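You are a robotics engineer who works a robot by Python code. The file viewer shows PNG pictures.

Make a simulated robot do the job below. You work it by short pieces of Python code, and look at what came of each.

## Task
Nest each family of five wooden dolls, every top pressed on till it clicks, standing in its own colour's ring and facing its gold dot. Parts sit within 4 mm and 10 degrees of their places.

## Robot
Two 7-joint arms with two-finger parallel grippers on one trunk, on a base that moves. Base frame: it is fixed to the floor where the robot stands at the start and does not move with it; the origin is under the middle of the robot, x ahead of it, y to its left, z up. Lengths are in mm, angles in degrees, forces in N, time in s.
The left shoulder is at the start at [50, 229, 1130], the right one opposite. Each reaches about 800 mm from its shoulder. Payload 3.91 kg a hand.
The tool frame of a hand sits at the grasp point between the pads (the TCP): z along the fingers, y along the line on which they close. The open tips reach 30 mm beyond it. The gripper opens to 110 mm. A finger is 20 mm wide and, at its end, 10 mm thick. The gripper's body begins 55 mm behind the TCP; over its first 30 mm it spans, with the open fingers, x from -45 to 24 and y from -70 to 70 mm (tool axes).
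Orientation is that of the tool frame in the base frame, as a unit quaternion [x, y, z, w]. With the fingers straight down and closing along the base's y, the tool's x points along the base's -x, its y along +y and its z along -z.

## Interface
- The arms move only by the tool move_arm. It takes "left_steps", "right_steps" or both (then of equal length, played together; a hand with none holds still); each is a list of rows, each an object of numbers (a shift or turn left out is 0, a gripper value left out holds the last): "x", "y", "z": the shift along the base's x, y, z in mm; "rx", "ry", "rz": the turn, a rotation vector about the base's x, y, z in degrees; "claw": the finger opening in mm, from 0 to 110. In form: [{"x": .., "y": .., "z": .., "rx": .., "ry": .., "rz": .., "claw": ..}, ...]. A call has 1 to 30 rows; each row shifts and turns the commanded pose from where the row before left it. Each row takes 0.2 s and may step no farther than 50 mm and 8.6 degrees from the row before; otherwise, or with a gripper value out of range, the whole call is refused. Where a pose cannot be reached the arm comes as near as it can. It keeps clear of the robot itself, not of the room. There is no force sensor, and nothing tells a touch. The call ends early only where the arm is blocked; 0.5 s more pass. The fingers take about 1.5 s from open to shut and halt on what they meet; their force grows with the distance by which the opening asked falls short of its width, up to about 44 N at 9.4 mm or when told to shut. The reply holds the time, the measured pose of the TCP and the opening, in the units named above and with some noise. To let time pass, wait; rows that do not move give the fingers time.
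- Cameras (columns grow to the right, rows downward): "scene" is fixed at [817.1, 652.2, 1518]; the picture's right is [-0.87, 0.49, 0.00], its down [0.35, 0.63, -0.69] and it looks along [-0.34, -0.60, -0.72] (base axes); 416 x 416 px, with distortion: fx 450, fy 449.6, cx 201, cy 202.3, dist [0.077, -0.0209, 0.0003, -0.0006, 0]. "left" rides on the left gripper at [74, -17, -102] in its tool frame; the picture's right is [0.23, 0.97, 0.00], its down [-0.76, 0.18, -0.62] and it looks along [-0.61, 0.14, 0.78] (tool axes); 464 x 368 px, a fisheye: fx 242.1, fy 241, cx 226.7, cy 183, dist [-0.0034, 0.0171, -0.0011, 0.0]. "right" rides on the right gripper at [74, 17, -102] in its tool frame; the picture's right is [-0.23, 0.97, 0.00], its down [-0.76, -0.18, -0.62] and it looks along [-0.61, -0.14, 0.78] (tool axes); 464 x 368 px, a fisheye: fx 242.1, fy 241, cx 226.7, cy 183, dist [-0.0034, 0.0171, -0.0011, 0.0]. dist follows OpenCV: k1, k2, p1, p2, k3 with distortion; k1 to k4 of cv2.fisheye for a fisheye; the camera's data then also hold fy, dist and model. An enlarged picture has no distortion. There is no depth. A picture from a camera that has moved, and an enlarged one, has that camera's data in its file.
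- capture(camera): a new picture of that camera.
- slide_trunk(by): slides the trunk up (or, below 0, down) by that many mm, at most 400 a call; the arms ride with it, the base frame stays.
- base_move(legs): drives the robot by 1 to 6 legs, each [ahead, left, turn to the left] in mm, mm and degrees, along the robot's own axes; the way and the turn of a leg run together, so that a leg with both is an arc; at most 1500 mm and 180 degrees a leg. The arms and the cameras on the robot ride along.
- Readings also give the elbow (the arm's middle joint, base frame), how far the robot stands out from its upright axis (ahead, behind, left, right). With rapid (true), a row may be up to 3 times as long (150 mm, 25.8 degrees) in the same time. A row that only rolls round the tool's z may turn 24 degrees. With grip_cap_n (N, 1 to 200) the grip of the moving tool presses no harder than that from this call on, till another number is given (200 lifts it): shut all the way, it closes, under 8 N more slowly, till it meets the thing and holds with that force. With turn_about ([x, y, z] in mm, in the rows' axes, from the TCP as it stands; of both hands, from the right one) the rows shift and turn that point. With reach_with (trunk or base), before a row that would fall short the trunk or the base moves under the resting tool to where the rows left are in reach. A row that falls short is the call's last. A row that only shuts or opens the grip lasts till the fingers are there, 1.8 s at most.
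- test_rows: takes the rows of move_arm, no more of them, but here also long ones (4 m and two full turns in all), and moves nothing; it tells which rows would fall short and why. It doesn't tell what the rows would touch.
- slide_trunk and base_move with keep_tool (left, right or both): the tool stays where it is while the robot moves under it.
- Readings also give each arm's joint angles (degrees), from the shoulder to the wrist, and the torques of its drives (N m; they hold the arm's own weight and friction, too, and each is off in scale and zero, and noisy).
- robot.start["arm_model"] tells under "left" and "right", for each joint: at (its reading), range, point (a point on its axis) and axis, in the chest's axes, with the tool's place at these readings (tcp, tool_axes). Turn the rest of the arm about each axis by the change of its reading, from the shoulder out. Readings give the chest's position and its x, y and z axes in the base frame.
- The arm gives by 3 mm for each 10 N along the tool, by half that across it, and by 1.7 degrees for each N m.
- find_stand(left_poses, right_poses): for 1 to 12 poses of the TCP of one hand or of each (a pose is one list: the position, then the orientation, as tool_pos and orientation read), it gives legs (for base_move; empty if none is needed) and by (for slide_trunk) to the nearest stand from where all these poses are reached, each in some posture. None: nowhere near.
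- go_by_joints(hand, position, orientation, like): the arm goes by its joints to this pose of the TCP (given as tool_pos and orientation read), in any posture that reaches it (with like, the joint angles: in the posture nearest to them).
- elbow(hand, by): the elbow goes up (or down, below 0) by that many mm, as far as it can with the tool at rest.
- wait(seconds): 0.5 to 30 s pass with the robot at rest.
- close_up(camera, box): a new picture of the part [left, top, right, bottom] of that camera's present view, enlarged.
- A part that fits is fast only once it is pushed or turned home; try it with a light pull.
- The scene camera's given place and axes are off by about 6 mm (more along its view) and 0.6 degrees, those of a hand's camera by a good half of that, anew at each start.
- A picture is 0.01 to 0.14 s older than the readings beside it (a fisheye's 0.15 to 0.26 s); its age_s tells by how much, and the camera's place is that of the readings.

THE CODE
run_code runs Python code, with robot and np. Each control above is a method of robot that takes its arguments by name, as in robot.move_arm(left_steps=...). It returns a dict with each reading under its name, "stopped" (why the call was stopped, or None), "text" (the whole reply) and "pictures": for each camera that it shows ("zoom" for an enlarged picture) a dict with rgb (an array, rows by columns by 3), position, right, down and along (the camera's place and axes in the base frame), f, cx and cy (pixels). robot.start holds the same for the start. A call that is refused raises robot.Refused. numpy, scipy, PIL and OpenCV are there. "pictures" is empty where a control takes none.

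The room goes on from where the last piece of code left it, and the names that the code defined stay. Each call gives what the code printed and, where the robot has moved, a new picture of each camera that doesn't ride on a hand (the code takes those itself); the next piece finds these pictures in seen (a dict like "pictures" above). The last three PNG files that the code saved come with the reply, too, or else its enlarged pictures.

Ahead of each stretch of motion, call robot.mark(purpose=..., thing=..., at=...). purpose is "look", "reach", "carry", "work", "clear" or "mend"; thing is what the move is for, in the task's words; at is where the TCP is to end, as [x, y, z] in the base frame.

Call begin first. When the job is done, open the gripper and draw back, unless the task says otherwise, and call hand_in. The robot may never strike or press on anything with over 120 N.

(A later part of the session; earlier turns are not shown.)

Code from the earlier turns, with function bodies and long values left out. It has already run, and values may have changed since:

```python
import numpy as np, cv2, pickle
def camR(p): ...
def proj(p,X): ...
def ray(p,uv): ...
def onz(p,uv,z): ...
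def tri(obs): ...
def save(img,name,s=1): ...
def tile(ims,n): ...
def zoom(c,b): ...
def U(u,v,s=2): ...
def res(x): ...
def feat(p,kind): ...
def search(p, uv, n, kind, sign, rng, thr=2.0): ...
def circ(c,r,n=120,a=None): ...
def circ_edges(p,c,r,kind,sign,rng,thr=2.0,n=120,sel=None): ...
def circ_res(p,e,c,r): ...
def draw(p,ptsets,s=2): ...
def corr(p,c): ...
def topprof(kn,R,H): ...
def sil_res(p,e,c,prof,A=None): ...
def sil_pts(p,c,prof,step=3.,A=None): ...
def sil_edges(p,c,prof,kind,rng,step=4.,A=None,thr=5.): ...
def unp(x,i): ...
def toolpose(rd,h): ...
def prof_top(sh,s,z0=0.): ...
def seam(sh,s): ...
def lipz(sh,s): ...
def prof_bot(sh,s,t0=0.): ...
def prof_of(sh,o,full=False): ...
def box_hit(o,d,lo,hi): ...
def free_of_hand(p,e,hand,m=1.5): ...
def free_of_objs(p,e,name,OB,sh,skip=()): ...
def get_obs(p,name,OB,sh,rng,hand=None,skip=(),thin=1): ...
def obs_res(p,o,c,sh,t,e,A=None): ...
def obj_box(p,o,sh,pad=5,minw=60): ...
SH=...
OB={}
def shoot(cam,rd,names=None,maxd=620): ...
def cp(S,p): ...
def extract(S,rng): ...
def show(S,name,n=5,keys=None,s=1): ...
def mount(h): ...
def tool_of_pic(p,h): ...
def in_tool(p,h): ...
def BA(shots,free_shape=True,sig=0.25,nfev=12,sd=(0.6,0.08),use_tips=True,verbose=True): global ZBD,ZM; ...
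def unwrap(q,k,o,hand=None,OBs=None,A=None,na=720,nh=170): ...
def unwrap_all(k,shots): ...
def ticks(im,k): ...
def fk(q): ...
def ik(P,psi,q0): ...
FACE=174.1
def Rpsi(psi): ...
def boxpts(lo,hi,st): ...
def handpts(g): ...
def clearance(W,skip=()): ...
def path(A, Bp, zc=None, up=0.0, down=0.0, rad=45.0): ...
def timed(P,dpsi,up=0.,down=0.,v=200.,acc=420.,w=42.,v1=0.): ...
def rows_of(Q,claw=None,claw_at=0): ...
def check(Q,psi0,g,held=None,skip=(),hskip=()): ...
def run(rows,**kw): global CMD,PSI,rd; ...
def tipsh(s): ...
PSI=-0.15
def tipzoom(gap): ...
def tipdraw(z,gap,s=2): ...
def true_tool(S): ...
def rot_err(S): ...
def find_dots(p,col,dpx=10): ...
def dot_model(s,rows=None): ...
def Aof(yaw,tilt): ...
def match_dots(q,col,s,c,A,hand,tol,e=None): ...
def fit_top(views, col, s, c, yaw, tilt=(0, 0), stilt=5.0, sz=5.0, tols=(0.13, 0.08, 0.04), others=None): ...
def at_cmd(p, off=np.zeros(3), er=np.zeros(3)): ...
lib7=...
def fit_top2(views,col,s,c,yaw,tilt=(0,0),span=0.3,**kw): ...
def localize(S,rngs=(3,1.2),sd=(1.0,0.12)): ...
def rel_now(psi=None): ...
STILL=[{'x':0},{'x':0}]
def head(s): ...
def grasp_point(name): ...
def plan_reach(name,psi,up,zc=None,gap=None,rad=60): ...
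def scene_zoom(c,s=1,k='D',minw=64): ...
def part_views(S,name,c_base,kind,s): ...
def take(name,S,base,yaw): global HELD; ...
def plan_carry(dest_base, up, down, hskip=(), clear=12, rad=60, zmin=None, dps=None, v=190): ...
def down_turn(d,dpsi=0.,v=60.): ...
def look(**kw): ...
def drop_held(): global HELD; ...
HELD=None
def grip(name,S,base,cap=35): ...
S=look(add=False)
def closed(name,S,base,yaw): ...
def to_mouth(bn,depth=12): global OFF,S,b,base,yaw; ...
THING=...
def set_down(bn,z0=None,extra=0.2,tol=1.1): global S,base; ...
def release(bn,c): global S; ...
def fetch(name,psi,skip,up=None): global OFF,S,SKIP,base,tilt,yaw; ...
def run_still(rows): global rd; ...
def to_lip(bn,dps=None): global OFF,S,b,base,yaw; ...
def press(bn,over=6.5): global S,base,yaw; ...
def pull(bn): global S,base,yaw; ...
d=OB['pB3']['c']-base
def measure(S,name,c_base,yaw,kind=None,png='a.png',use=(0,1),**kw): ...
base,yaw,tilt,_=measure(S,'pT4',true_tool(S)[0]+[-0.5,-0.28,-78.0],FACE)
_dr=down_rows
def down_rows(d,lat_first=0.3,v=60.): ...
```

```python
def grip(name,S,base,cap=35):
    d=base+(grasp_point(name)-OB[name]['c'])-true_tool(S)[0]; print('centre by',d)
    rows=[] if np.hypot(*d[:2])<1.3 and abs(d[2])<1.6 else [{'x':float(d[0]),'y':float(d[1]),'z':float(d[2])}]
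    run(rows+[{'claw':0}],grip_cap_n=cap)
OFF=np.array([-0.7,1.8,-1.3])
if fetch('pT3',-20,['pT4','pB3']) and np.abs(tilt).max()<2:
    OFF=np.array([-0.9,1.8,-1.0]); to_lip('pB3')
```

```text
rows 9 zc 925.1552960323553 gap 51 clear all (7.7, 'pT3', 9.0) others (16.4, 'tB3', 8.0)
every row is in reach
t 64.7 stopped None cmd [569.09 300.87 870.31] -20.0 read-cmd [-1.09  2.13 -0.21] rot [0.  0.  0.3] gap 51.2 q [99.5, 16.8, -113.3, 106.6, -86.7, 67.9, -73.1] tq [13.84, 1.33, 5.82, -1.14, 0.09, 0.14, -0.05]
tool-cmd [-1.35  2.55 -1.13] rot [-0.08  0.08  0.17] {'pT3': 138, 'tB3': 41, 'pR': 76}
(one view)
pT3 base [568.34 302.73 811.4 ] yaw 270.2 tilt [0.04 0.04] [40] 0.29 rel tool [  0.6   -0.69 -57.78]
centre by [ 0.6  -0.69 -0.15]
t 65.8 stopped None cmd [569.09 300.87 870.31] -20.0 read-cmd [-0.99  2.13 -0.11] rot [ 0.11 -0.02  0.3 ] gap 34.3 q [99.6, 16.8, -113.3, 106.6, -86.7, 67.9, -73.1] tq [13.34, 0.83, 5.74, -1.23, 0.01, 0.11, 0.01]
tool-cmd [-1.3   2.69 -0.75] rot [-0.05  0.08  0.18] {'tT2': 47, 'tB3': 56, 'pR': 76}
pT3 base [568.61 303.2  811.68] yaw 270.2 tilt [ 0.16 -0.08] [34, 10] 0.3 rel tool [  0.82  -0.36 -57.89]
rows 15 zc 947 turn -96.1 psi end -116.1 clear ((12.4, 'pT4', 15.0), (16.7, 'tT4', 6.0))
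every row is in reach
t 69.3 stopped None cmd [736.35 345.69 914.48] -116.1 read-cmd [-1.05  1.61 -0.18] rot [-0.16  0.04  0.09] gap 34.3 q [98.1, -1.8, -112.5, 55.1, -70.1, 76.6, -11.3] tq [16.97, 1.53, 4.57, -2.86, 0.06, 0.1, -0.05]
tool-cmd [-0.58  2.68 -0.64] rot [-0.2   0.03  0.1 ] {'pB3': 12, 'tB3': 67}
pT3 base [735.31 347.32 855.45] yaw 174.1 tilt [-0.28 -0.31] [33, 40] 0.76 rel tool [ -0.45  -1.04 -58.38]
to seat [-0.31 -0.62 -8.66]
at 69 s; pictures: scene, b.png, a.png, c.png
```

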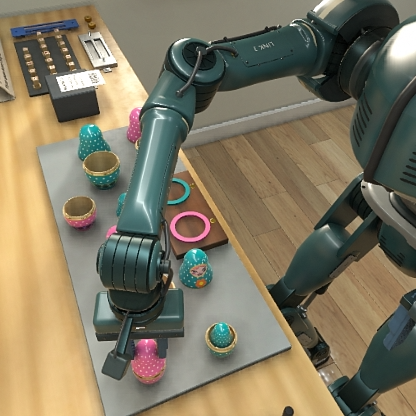

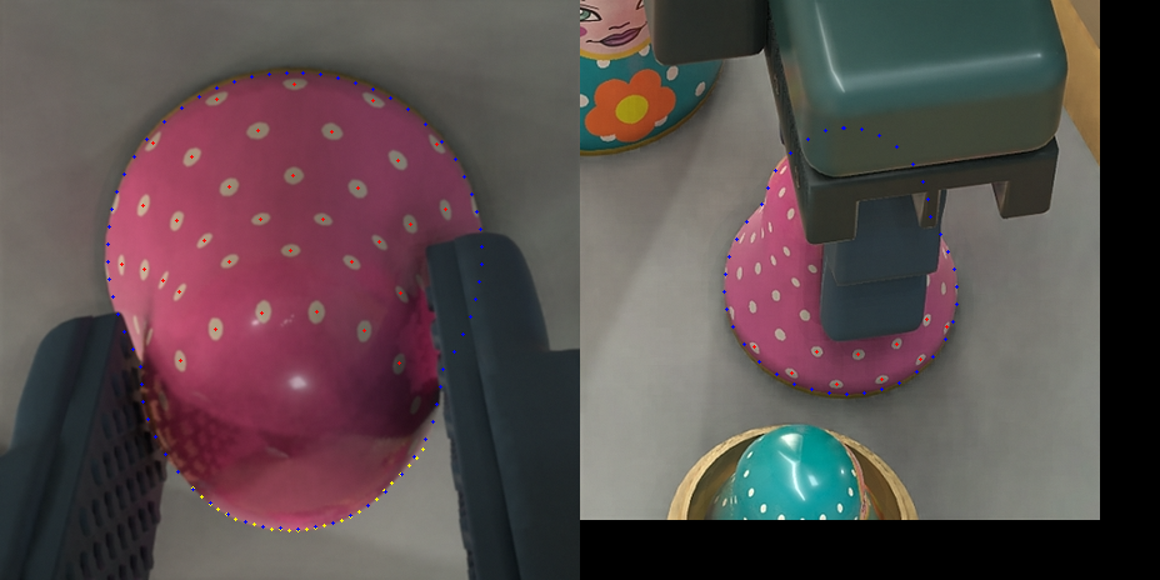

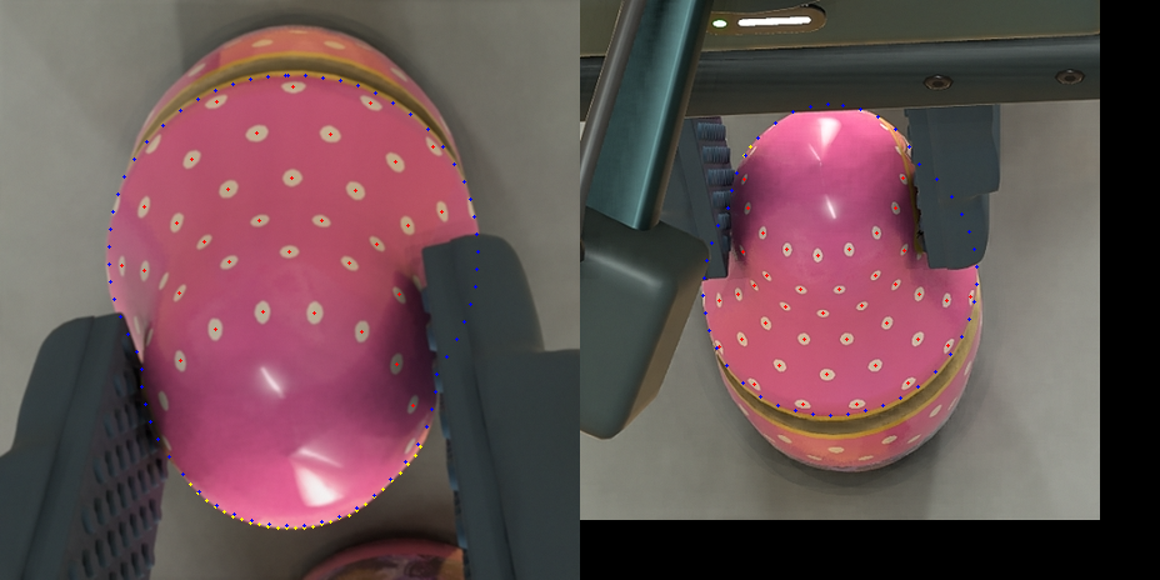

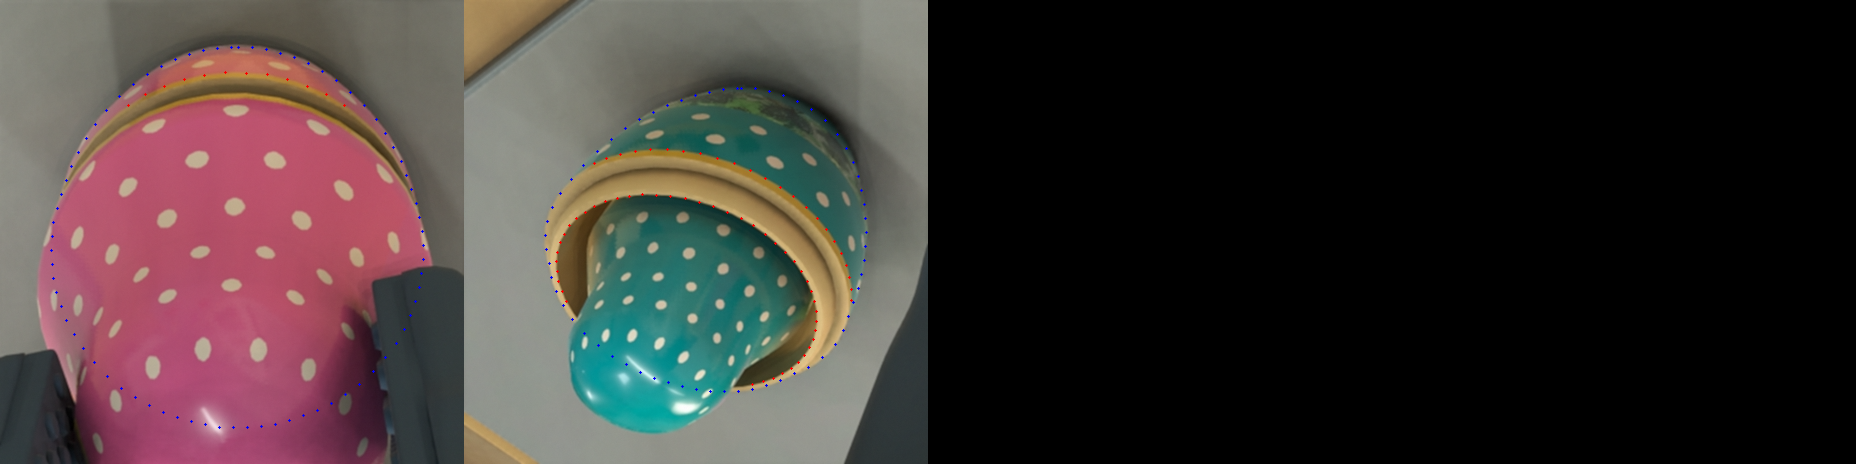

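```python
d=press('pB3',over=7)
if d[2]>-0.4: pull('pB3')
```

```text
t 71.2 stopped None cmd [736.04 345.07 898.81] -116.1 read-cmd [-0.44  1.33  5.99] rot [0.   0.   0.09] gap 34.5 q [97.2, -1.9, -112.7, 54.7, -70.5, 75.9, -11.5] tq [11.9, 0.73, 1.82, -1.63, -0.18, 0.0, -0.01]
tool-cmd [-0.37  2.24  6.22] rot [-0.02 -0.09  0.06] {'tB3': 67}
pT3 base [735.68 346.84 847.94] yaw 174.1 tilt [ 0.05 -0.27] [35, 40] 0.42 rel tool [  0.    -0.48 -57.09]
to seat [-0.67 -0.13 -1.15]
at 71 s; pictures: scene, b.png
```

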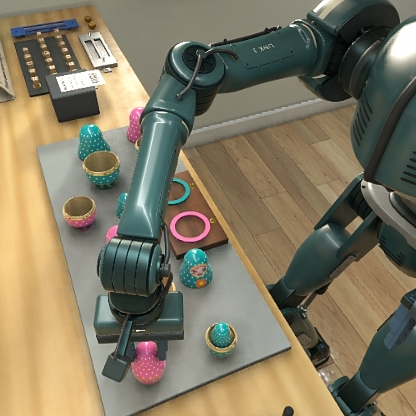

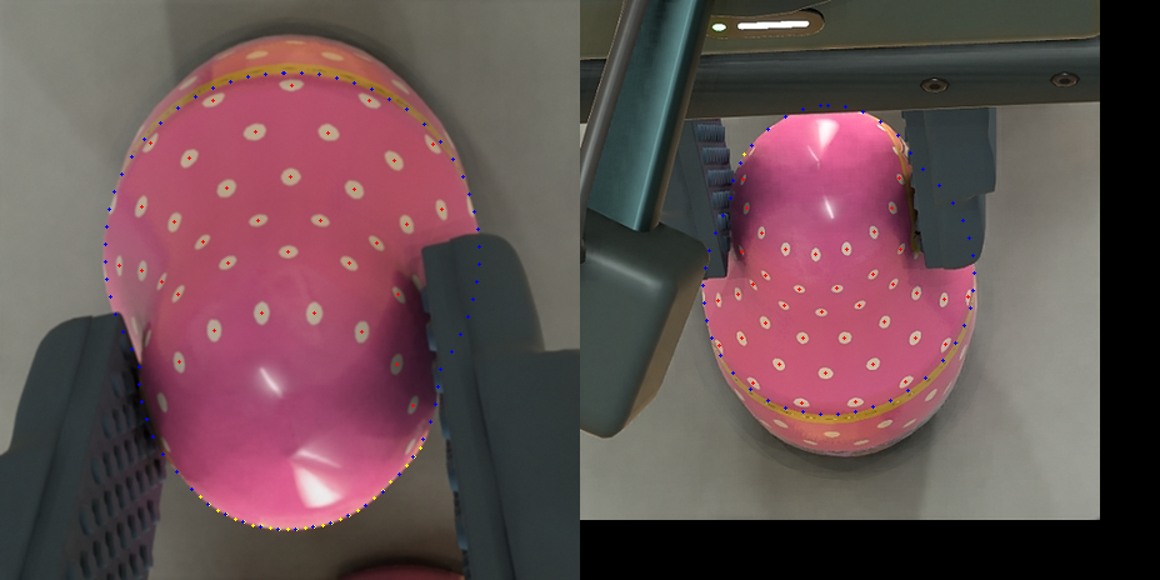

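```python
pull('pB3')
z=scene_zoom(base,3); save(z['rgb'],'b.png',2)
```

```text
t 72.6 stopped None cmd [736.04 345.07 918.81] -116.1 read-cmd [-2.44 -0.57  0.39] rot [-0.16  0.04  0.09] gap 34.5 q [98.7, -1.1, -112.1, 56.3, -70.1, 76.9, -10.8] tq [16.7, 0.76, 4.72, -3.08, -0.01, 0.18, -0.04]
tool-cmd [-2.27  1.23 -0.43] rot [-0.12 -0.05  0.15] {'pB1': 6, 'tB3': 67}
pT3 base [733.69 345.55 825.68] yaw 174.3 tilt [-0.07 -0.17] [34, 39] 0.3 rel tool [ -0.08  -0.75 -92.71]
at 73 s; pictures: scene, a.png, b.png
```

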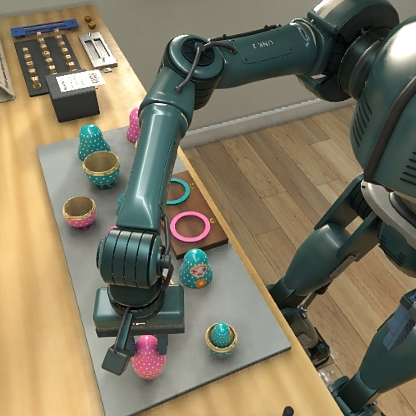

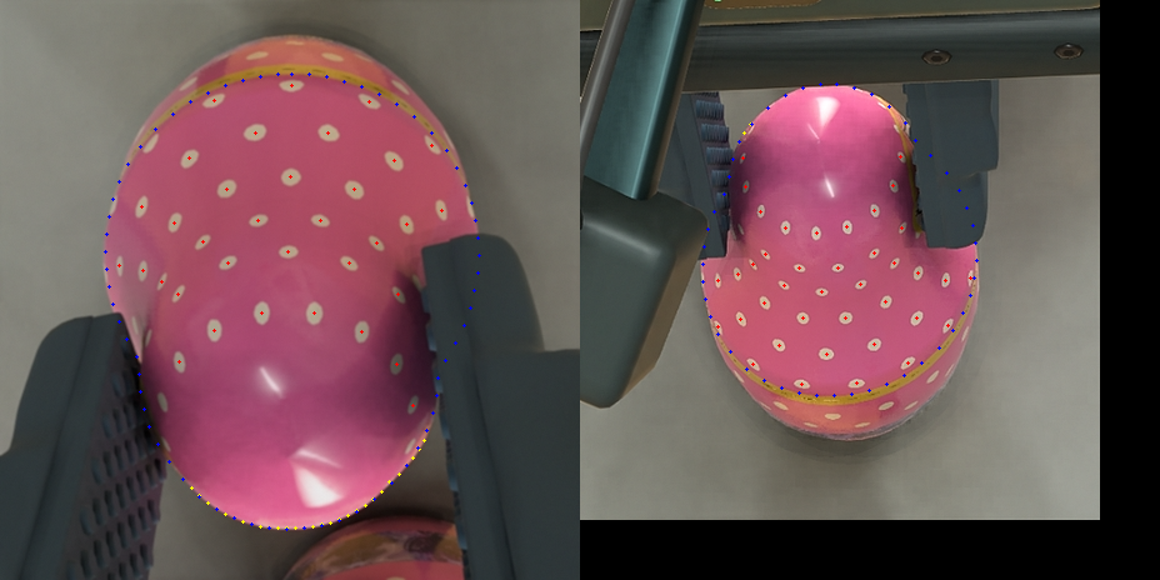

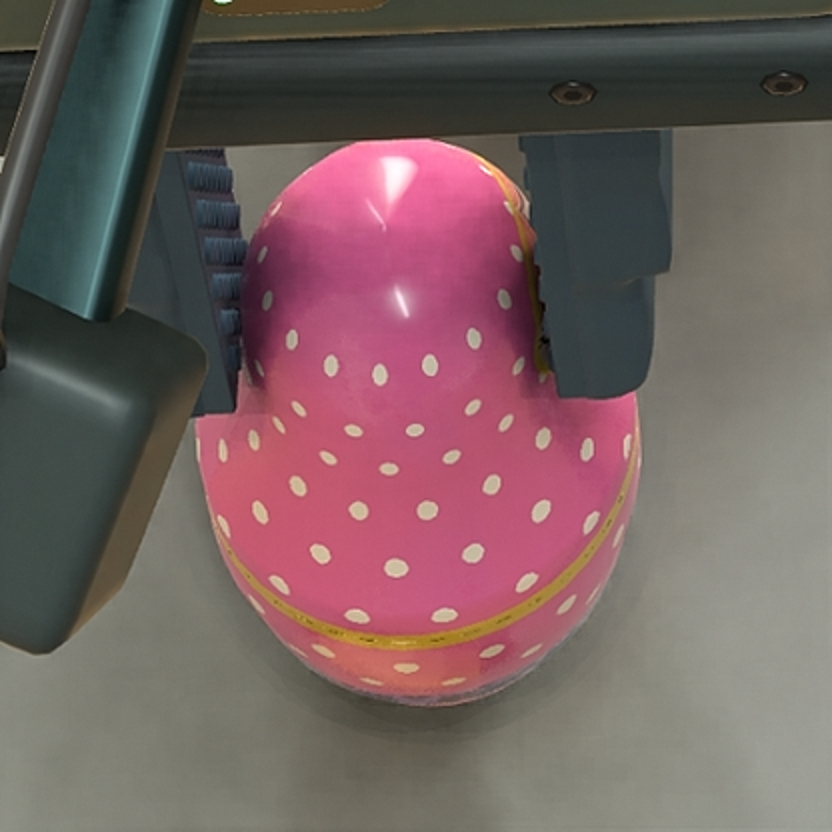

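```python
closed('pT3',S,base,yaw); HELD['rel'][2]=-57.9-seam(SH,3); OFF=np.array([-1.2,1.0,-0.6])
to_mouth('pB2',depth=9)
d=OB['pB2']['c']-base
if np.hypot(*d[:2])<3.5: set_down('pB2')
```

```text
rows 14 zc 980 turn -0.2 psi end -116.2 clear ((54.3, 'pB2', 14.0), (13.8, 'pB1', 4.5))
every row is in reach
t 75.9 stopped None cmd [728.07  -7.38 946.6 ] -116.2 read-cmd [ 0.63  1.78 -0.2 ] rot [-0.16  0.04  0.24] gap 34.5 q [107.1, 46.7, -116.8, 76.7, -75.4, 79.2, -38.4] tq [15.41, -1.07, 5.9, -2.37, 0.09, 0.17, 0.01]
tool-cmd [-0.19  2.56 -0.57] rot [-0.25 -0.01  0.33] {'pT2': 110, 'tT3': 102, 'pB2': 36, 'tB1': 9, 'pR': 119, 'tR': 120}
pT3 base [727.64  -5.83 852.71] yaw 174.3 tilt [-0.06 -0.23] [36, 38] 0.29 rel tool [ -0.23  -1.01 -93.32]
to floor [ -0.85  -1.29 -37.33]
t 77.4 stopped None cmd [727.22  -8.68 909.47] -116.2 read-cmd [ 0.08  0.38 -0.07] rot [-0.16  0.04  0.24] gap 34.5 q [104.3, 46.4, -119.2, 76.6, -75.8, 74.5, -38.5] tq [14.8, -0.64, 5.41, -2.05, 0.11, 0.04, -0.02]
tool-cmd [-0.43  1.61 -0.29] rot [-0.18  0.05  0.25] {'pT2': 109, 'tT3': 111, 'pB2': 21, 'pR': 119, 'tR': 88}
base - floor centre [-0.24 -0.94  0.47]
t 78.0 stopped None cmd [727.22  -8.68 909.47] -116.2 read-cmd [-0.02  0.28 -0.17] rot [-0.26 -0.02 -0.27] gap 49.2 q [104.3, 46.4, -119.2, 76.6, -75.8, 74.5, -37.9] tq [14.78, -1.42, 5.62, -2.31, -0.01, 0.06, -0.02]
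tool-cmd [-0.59  1.66 -0.45] rot [-0.19  0.04 -0.26] {'pT2': 110, 'tT3': 87, 'pB2': 45, 'pR': 119, 'tR': 86}
pT3 base [726.43  -7.85 816.19] yaw 174.2 tilt [-0.06  0.07] [38, 34] 0.32 rel tool [ -0.2   -0.84 -92.82]
off centre [-0.36 -0.72  4.81]
at 78 s; pictures: scene, c.png, a.png
```

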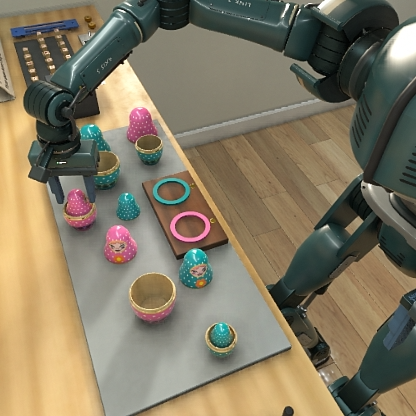

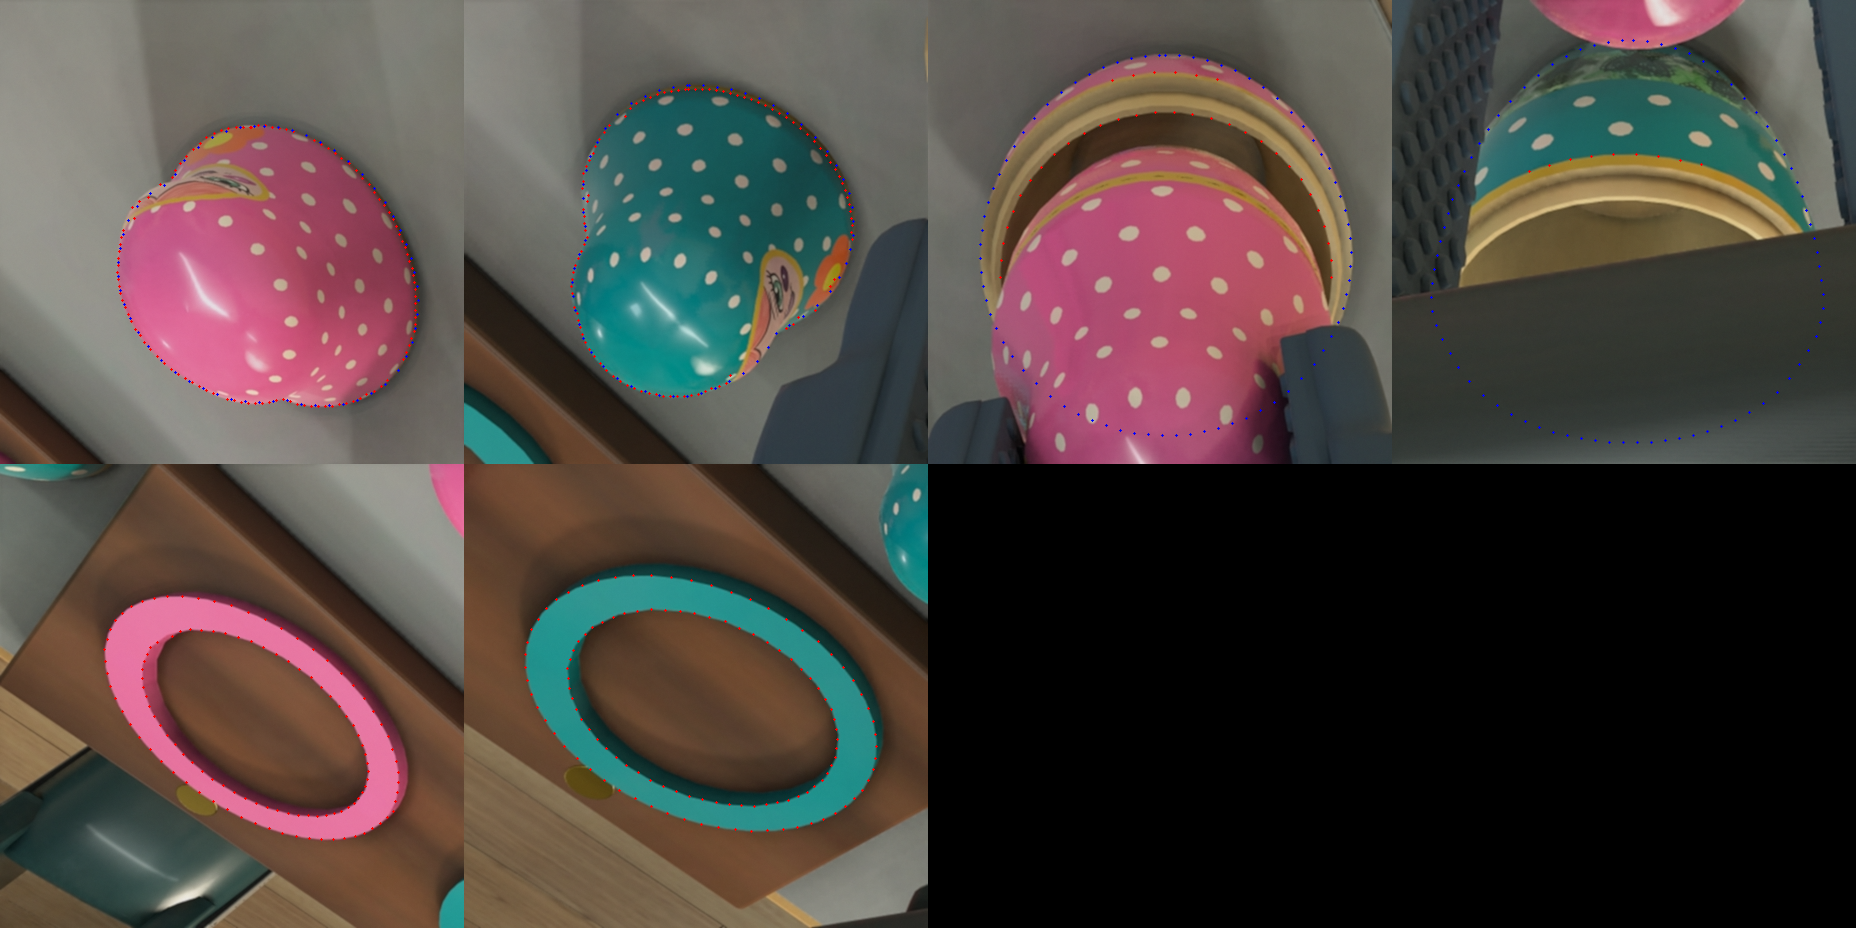

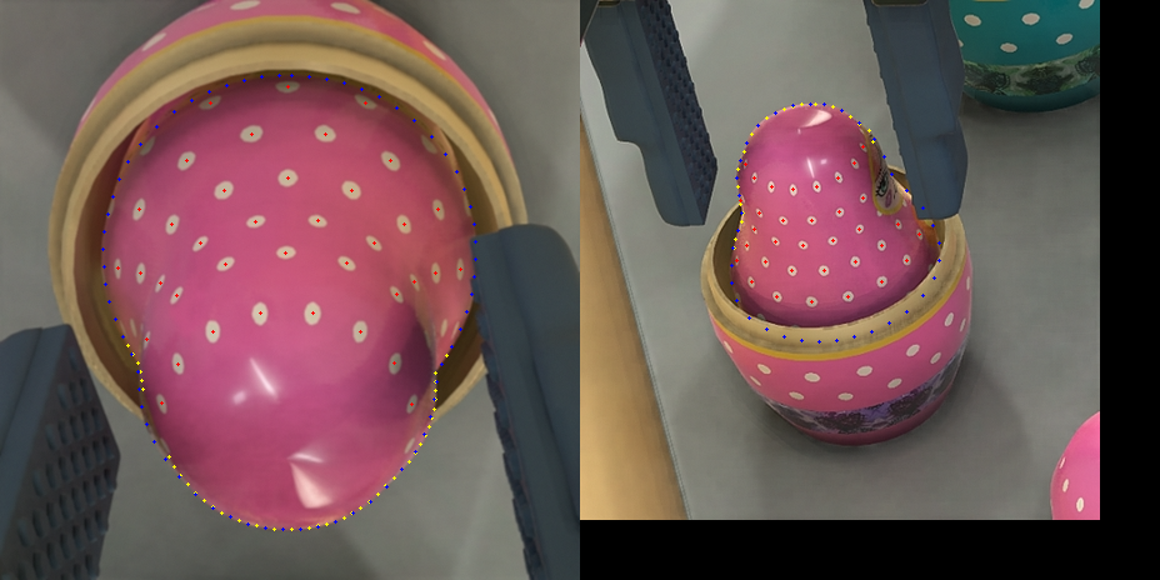

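```python
OFF=np.array([-0.7,1.7,-0.7])
if fetch('tT3',-116,['pT3','pB2']) and np.abs(tilt).max()<2:
    OFF=np.array([-0.9,1.5,-0.8]); to_lip('tB3')
```

```text
rows 8 zc 945.0635063117355 gap 51 clear all (7.3, 'pT3', 0.0) others (23.7, 'tR', 8.0)
every row is in reach
t 80.1 stopped None cmd [634.74   6.67 869.71] -116.0 read-cmd [ 0.16  0.23 -0.81] rot [-0.16  0.04  0.01] gap 51.1 q [105.0, 58.5, -123.0, 101.7, -86.1, 68.9, -24.0] tq [12.58, -0.93, 5.85, -1.27, 0.04, 0.1, -0.02]
tool-cmd [-0.39  1.5  -1.29] rot [-0.04  0.08  0.08] {'tT3': 133, 'pB2': 57, 'pR': 119, 'tR': 51}
tT3 base [634.12   8.47 811.54] yaw 297.4 tilt [ 0.01 -0.05] [40, 49] 0.31 rel tool [ -0.23   0.3  -56.88]
centre by [-0.23  0.3   0.75]
t 81.1 stopped None cmd [634.74   6.67 869.71] -116.0 read-cmd [ 0.26  0.23 -0.61] rot [-0.16  0.04  0.01] gap 34.4 q [105.0, 58.5, -122.9, 101.7, -86.1, 68.9, -24.0] tq [11.96, -1.38, 5.91, -1.24, -0.01, 0.13, -0.03]
tool-cmd [-0.24  1.44 -0.96] rot [-0.03  0.03  0.06] {'pB2': 57, 'pR': 119, 'tR': 56}
tT3 base [634.54   8.22 811.5 ] yaw 297.3 tilt [ 0.02 -0.12] [36, 45] 0.35 rel tool [  0.04   0.11 -57.25]
rows 19 zc 942 turn -123.2 psi end -239.2 clear ((11.7, 'tT4', 19.0), (12.9, 'pB1', 11.5))
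every row is in reach
t 85.5 stopped None cmd [618.25 362.23 913.64] -239.2 read-cmd [1.05 1.07 0.96] rot [-0.16 -0.04  0.26] gap 34.4 q [109.3, 2.3, -118.3, 87.9, -67.7, 65.1, 134.6] tq [14.83, 2.45, 5.23, -2.79, -0.01, 0.11, 0.03]
tool-cmd [ 0.46  2.51 -0.11] rot [-0.08 -0.14  0.19] {'tB3': 11}
(one view)
tT3 base [618.98 364.52 856.26] yaw 174.2 tilt [-0.18 -0.05] [33] 0.21 rel tool [  0.27  -0.23 -57.26]
to seat [-1.56 -0.88 -9.47]
at 86 s; pictures: scene, b.png, a.png, c.png
```

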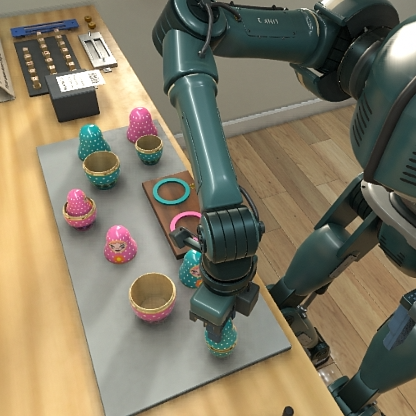

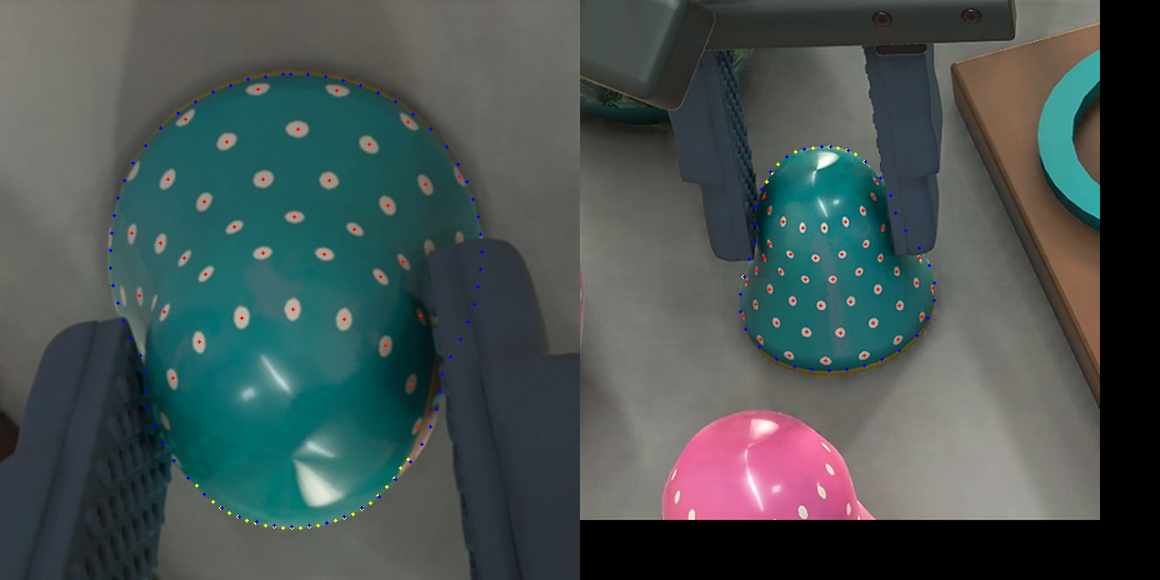

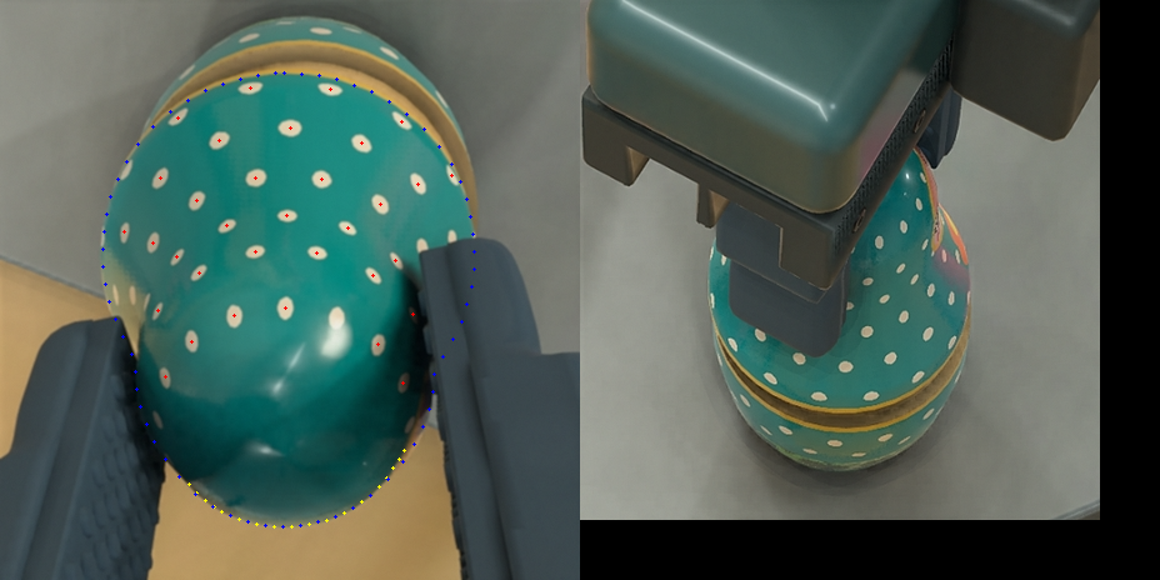

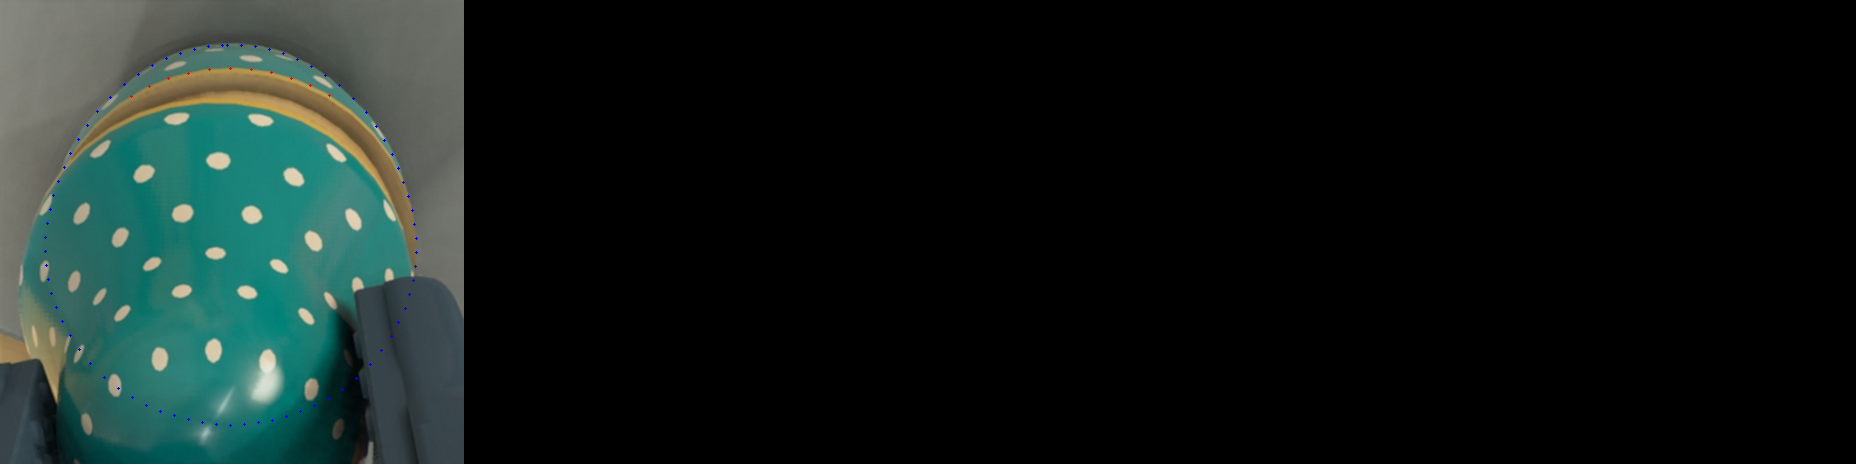

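```python
lib7=lib7.replace("ok=ok&(w>0.22)&free_of_hand(q,uv,hand,0.5)","ok=ok&(w>0.22)&free_of_hand(q,uv,hand if q['position'][2]<1400 else None,0.5)"); open('lib7.py','w').write(lib7); exec(lib7)
V=part_views(S,'tT3',base,'T',3)
x,inf=fit_top2([V[1]],'t',3,base,FACE,sz=0.05); print(x,inf['n'],inf['med'])
b2,y2,t2,_=measure(S,'tT3',base,FACE); print(OB['tB3']['c']+[0,0,seam(SH,3)]-b2)
```

```text
[619.11 364.3  856.26 174.37  -0.24  -0.14] [29] 0.268665714288324
tT3 base [619.07 364.44 856.45] yaw 174.1 tilt [-0.16 -0.11] [33, 29] 0.38 rel tool [  0.36  -0.31 -57.08]
[-1.66 -0.8  -9.66]
at 86 s; pictures: a.png
```

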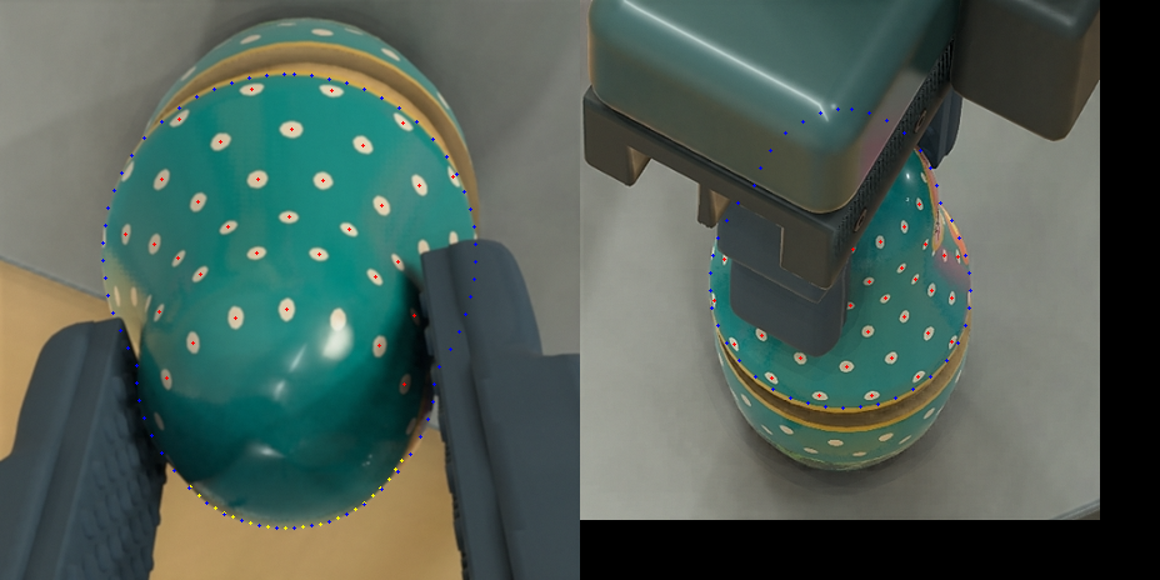

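```python
base=b2; yaw=y2
d=press('tB3',over=7)
if d[2]>-1.3: pull('tB3')
```

```text
t 87.4 stopped None cmd [616.59 361.44 896.98] -239.2 read-cmd [0.71 2.46 7.82] rot [-0.11 -0.2   0.16] gap 34.4 q [108.4, 2.2, -119.1, 88.2, -68.8, 63.9, 135.2] tq [8.59, 0.9, 1.06, -1.33, -0.08, -0.1, -0.02]
tool-cmd [-0.13  2.3   8.86] rot [ 0.05 -0.31  0.16] {}
tT3 base [617.3  363.74 847.96] yaw 173.3 tilt [-0.45 -0.75] [34, 27] 0.83 rel tool [  0.84   0.   -57.87]
to seat [ 0.11 -0.1  -1.17]
t 88.7 stopped None cmd [616.59 361.44 916.98] -239.2 read-cmd [-0.49  0.36 -0.48] rot [-0.06 -0.1   0.16] gap 34.4 q [109.8, 2.8, -118.1, 88.8, -67.7, 65.3, 134.8] tq [14.44, 2.31, 5.34, -3.0, -0.04, 0.11, 0.01]
tool-cmd [ 0.35  1.19 -1.29] rot [-0.17 -0.24  0.24] {}
tT3 base [616.85 362.16 823.88] yaw 175.0 tilt [0.1  0.21] [34, 28] 0.83 rel tool [ -0.08  -0.46 -91.82]
at 89 s; pictures: scene, b.png, a.png
```

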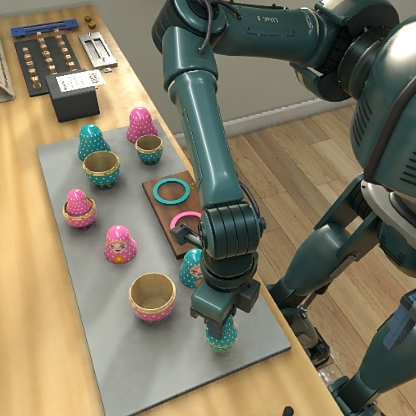

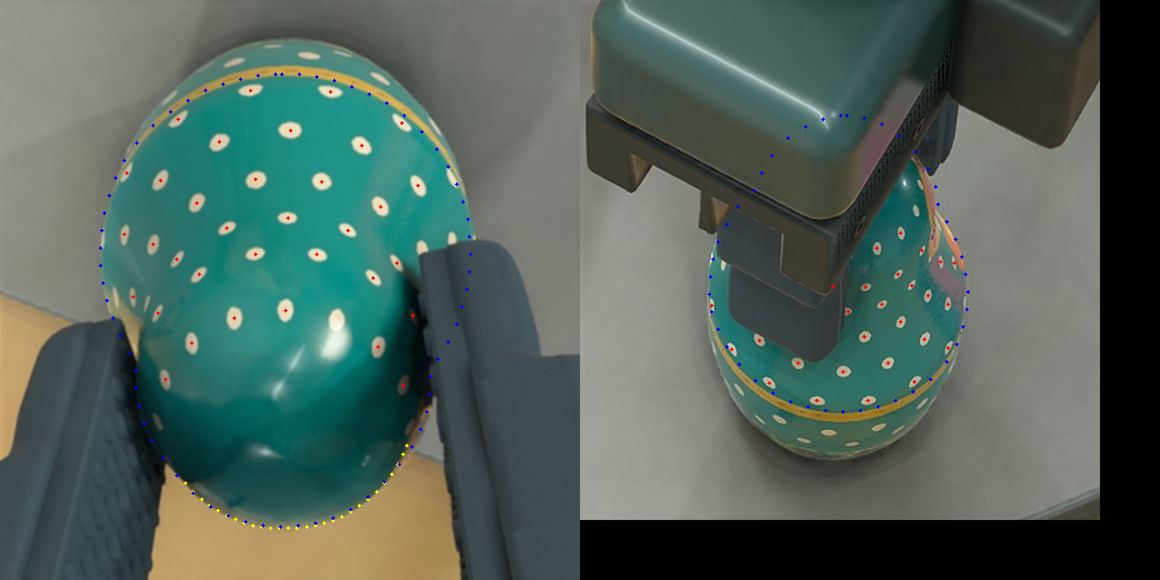

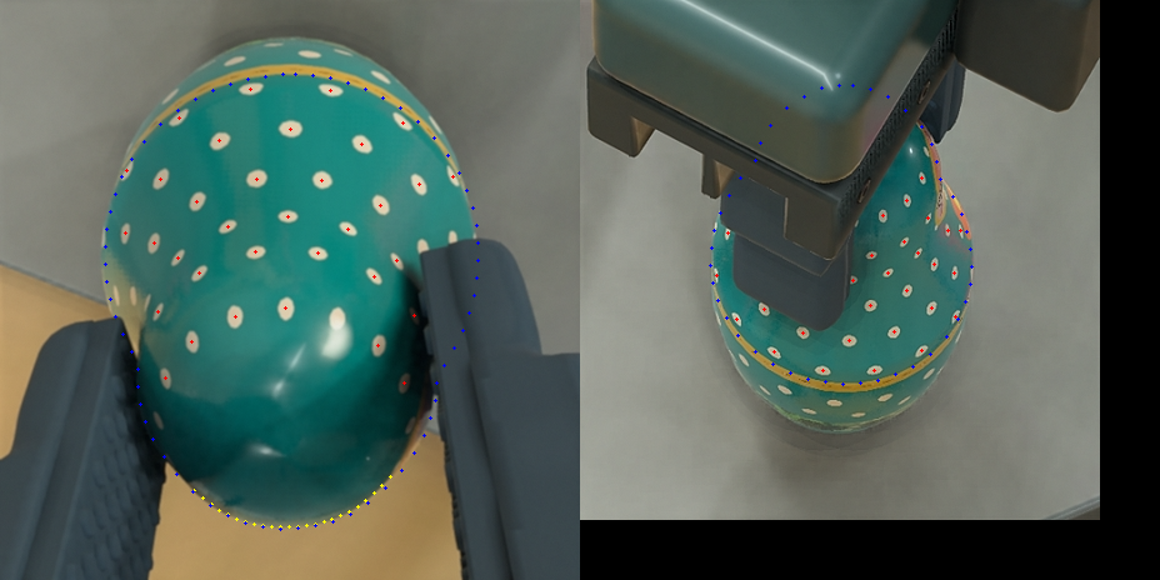

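```python
closed('tT3',S,base,174.1); HELD['rel']=np.array([0.3,-0.27,-57.2-seam(SH,3)]); OFF=np.array([-0.3,1.2,-0.7])
to_mouth('tB2',depth=9)
d=OB['tB2']['c']-base
if np.hypot(*d[:2])<3.5: set_down('tB2')
save(S['p']['rgb'],'b.png',2)
```

```text
rows 18 zc 979 turn 0.0 psi end -239.2 clear ((53.6, 'tB2', 18.0), (12.9, 'tT2', 6.5))
every row is in reach
t 92.8 stopped None cmd [ 521.46 -126.9   946.  ] -239.2 read-cmd [-1.76  0.3  -0.7 ] rot [-0.06 -0.1   0.16] gap 34.4 q [122.0, 94.9, -119.1, 114.8, -91.4, 93.6, 79.3] tq [6.52, -5.23, 6.06, -0.61, 0.02, 0.19, 0.02]
tool-cmd [-2.16  0.6  -1.5 ] rot [-0.16 -0.18  0.26] {'pT1': 99, 'tB1': 79, 'tB2': 28}
tT3 base [ 519.79 -126.8   852.04] yaw 174.2 tilt [-0.17 -0.09] [33, 30] 0.36 rel tool [  0.48  -0.5  -92.46]
to floor [  1.68   0.83 -36.65]
t 94.3 stopped None cmd [ 523.14 -126.08  909.54] -239.2 read-cmd [-1.04  1.58  1.16] rot [-0.06 -0.1   0.16] gap 34.4 q [117.7, 93.9, -122.0, 114.4, -93.7, 86.7, 79.9] tq [6.75, -4.27, 6.1, -0.37, 0.01, 0.15, 0.02]
tool-cmd [-1.04  2.09 -0.16] rot [-0.2  -0.11  0.24] {'pT1': 99, 'tB1': 79, 'tB2': 20}
base - floor centre [1.11 1.48 1.54]
t 94.8 stopped None cmd [ 522.03 -127.56  908.1 ] -239.2 read-cmd [-0.83  1.26  0.6 ] rot [ 0.04 -0.16  0.16] gap 34.4 q [117.6, 94.3, -122.0, 114.3, -93.8, 86.7, 79.5] tq [6.23, -4.06, 6.08, -0.67, -0.08, 0.17, -0.05]
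t 95.6 stopped None cmd [ 522.03 -127.56  908.1 ] -239.2 read-cmd [-0.83  1.16  0.5 ] rot [ 0.04 -0.16  0.16] gap 49.0 q [117.6, 94.3, -122.0, 114.3, -93.8, 86.7, 79.5] tq [6.17, -4.2, 5.97, -0.41, -0.01, 0.12, -0.01]
tool-cmd [-0.83  1.88  0.57] rot [-0.2  -0.16  0.25] {'pT1': 99, 'tB1': 80, 'tB2': 43}
tT3 base [ 521.63 -126.2   816.09] yaw 174.2 tilt [-0.08 -0.06] [36, 23] 0.35 rel tool [  0.43  -0.52 -92.58]
off centre [ 0.17 -0.23  4.71]
at 96 s; pictures: scene, c.png, a.png, b.png
```

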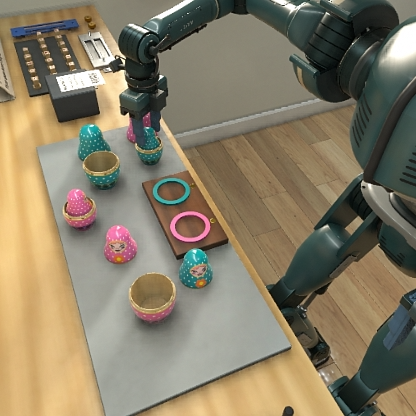

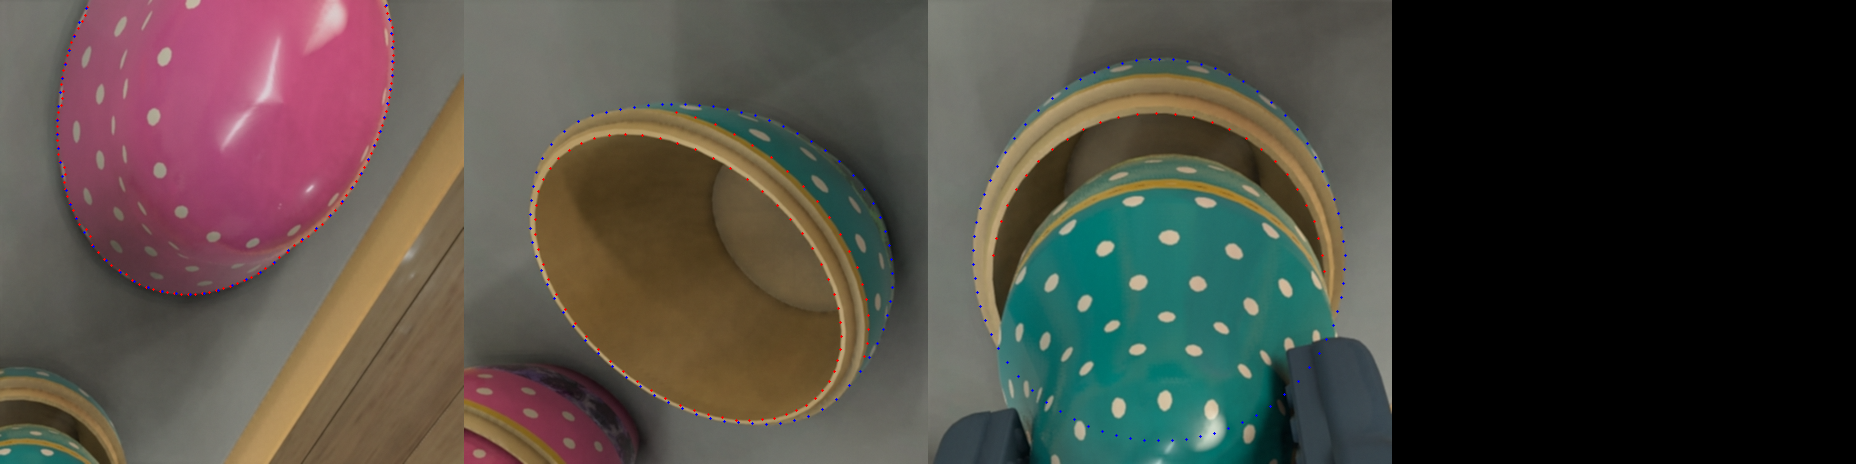

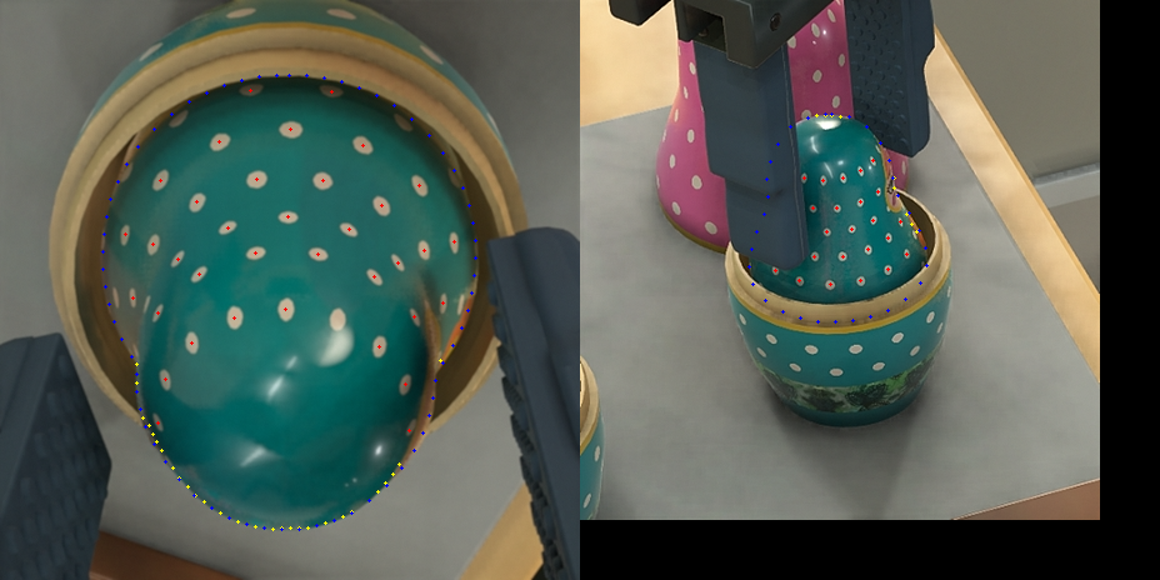

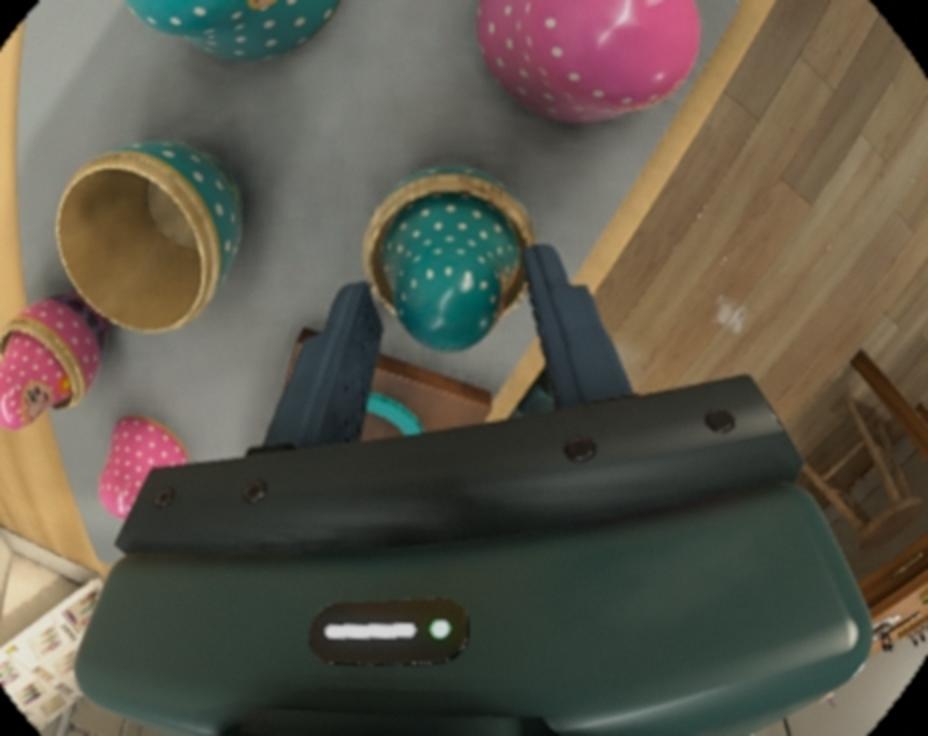

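```python
OFF=np.array([-0.5,1.8,-0.7])
if fetch('pT2',-239,['tT3','tB2']) and np.abs(tilt).max()<2:
    OFF=np.array([-0.4,1.8,-0.6]); to_lip('pB2')
```

```text
rows 12 zc 948.6993588059072 gap 61 clear all (7.9, 'pT2', 12.0) others (42.4, 'pT1', 0.0)
every row is in reach
t 98.7 stopped None cmd [686.88  95.73 877.2 ] -239.0 read-cmd [ 0.52 -0.53 -0.6 ] rot [ 0.11  0.2  -0.08] gap 61.2 q [101.7, 41.2, -118.2, 91.0, -80.8, 69.7, 104.8] tq [14.84, 0.18, 5.87, -1.63, 0.03, 0.22, -0.02]
tool-cmd [-0.2   0.89 -0.57] rot [ 0.05  0.22 -0.06] {'pT2': 145, 'tR': 120}
pT2 base [686.37  97.58 811.31] yaw 63.8 tilt [-0.01  0.05] [38, 22] 0.32 rel tool [ -0.31   0.96 -65.32]
centre by [-0.31  0.96 -0.2 ]
t 99.6 stopped None cmd [686.88  95.73 877.2 ] -239.0 read-cmd [ 0.52 -0.53 -0.5 ] rot [ 0.11  0.2  -0.08] gap 43.5 q [101.7, 41.2, -118.2, 91.0, -80.8, 69.7, 104.8] tq [14.34, -0.25, 5.6, -1.78, -0.04, 0.08, -0.02]
tool-cmd [-0.56  0.93 -0.25] rot [0.09 0.17 0.03] {'tR': 120}
pT2 base [685.9   97.55 811.47] yaw 63.7 tilt [0.05 0.02] [34, 24] 0.43 rel tool [ -0.42   0.89 -65.48]
rows 17 zc 981 turn 110.4 psi end -128.6 clear ((9.8, 'pT3', 17.0), (57.6, 'tB1', 17.0))
every row is in reach
t 103.5 stopped None cmd [727.88  -8.23 931.27] -128.6 read-cmd [-1.08  0.53 -1.07] rot [-0.26  0.   -0.06] gap 43.5 q [101.4, 48.1, -110.0, 76.7, -80.2, 80.7, -25.1] tq [14.72, -1.2, 5.89, -2.03, 0.04, 0.18, -0.06]
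tool-cmd [-0.83  1.34 -0.36] rot [-0.26 -0.09 -0.01] {'pB2': 7, 'pR': 119, 'tR': 48}
pT2 base [726.5   -7.75 864.61] yaw 173.9 tilt [-0.24 -0.02] [37, 40] 0.93 rel tool [ -0.55  -0.86 -66.3 ]
to seat [ 0.29  0.62 -8.22]
at 104 s; pictures: scene, b.png, a.png, c.png
```

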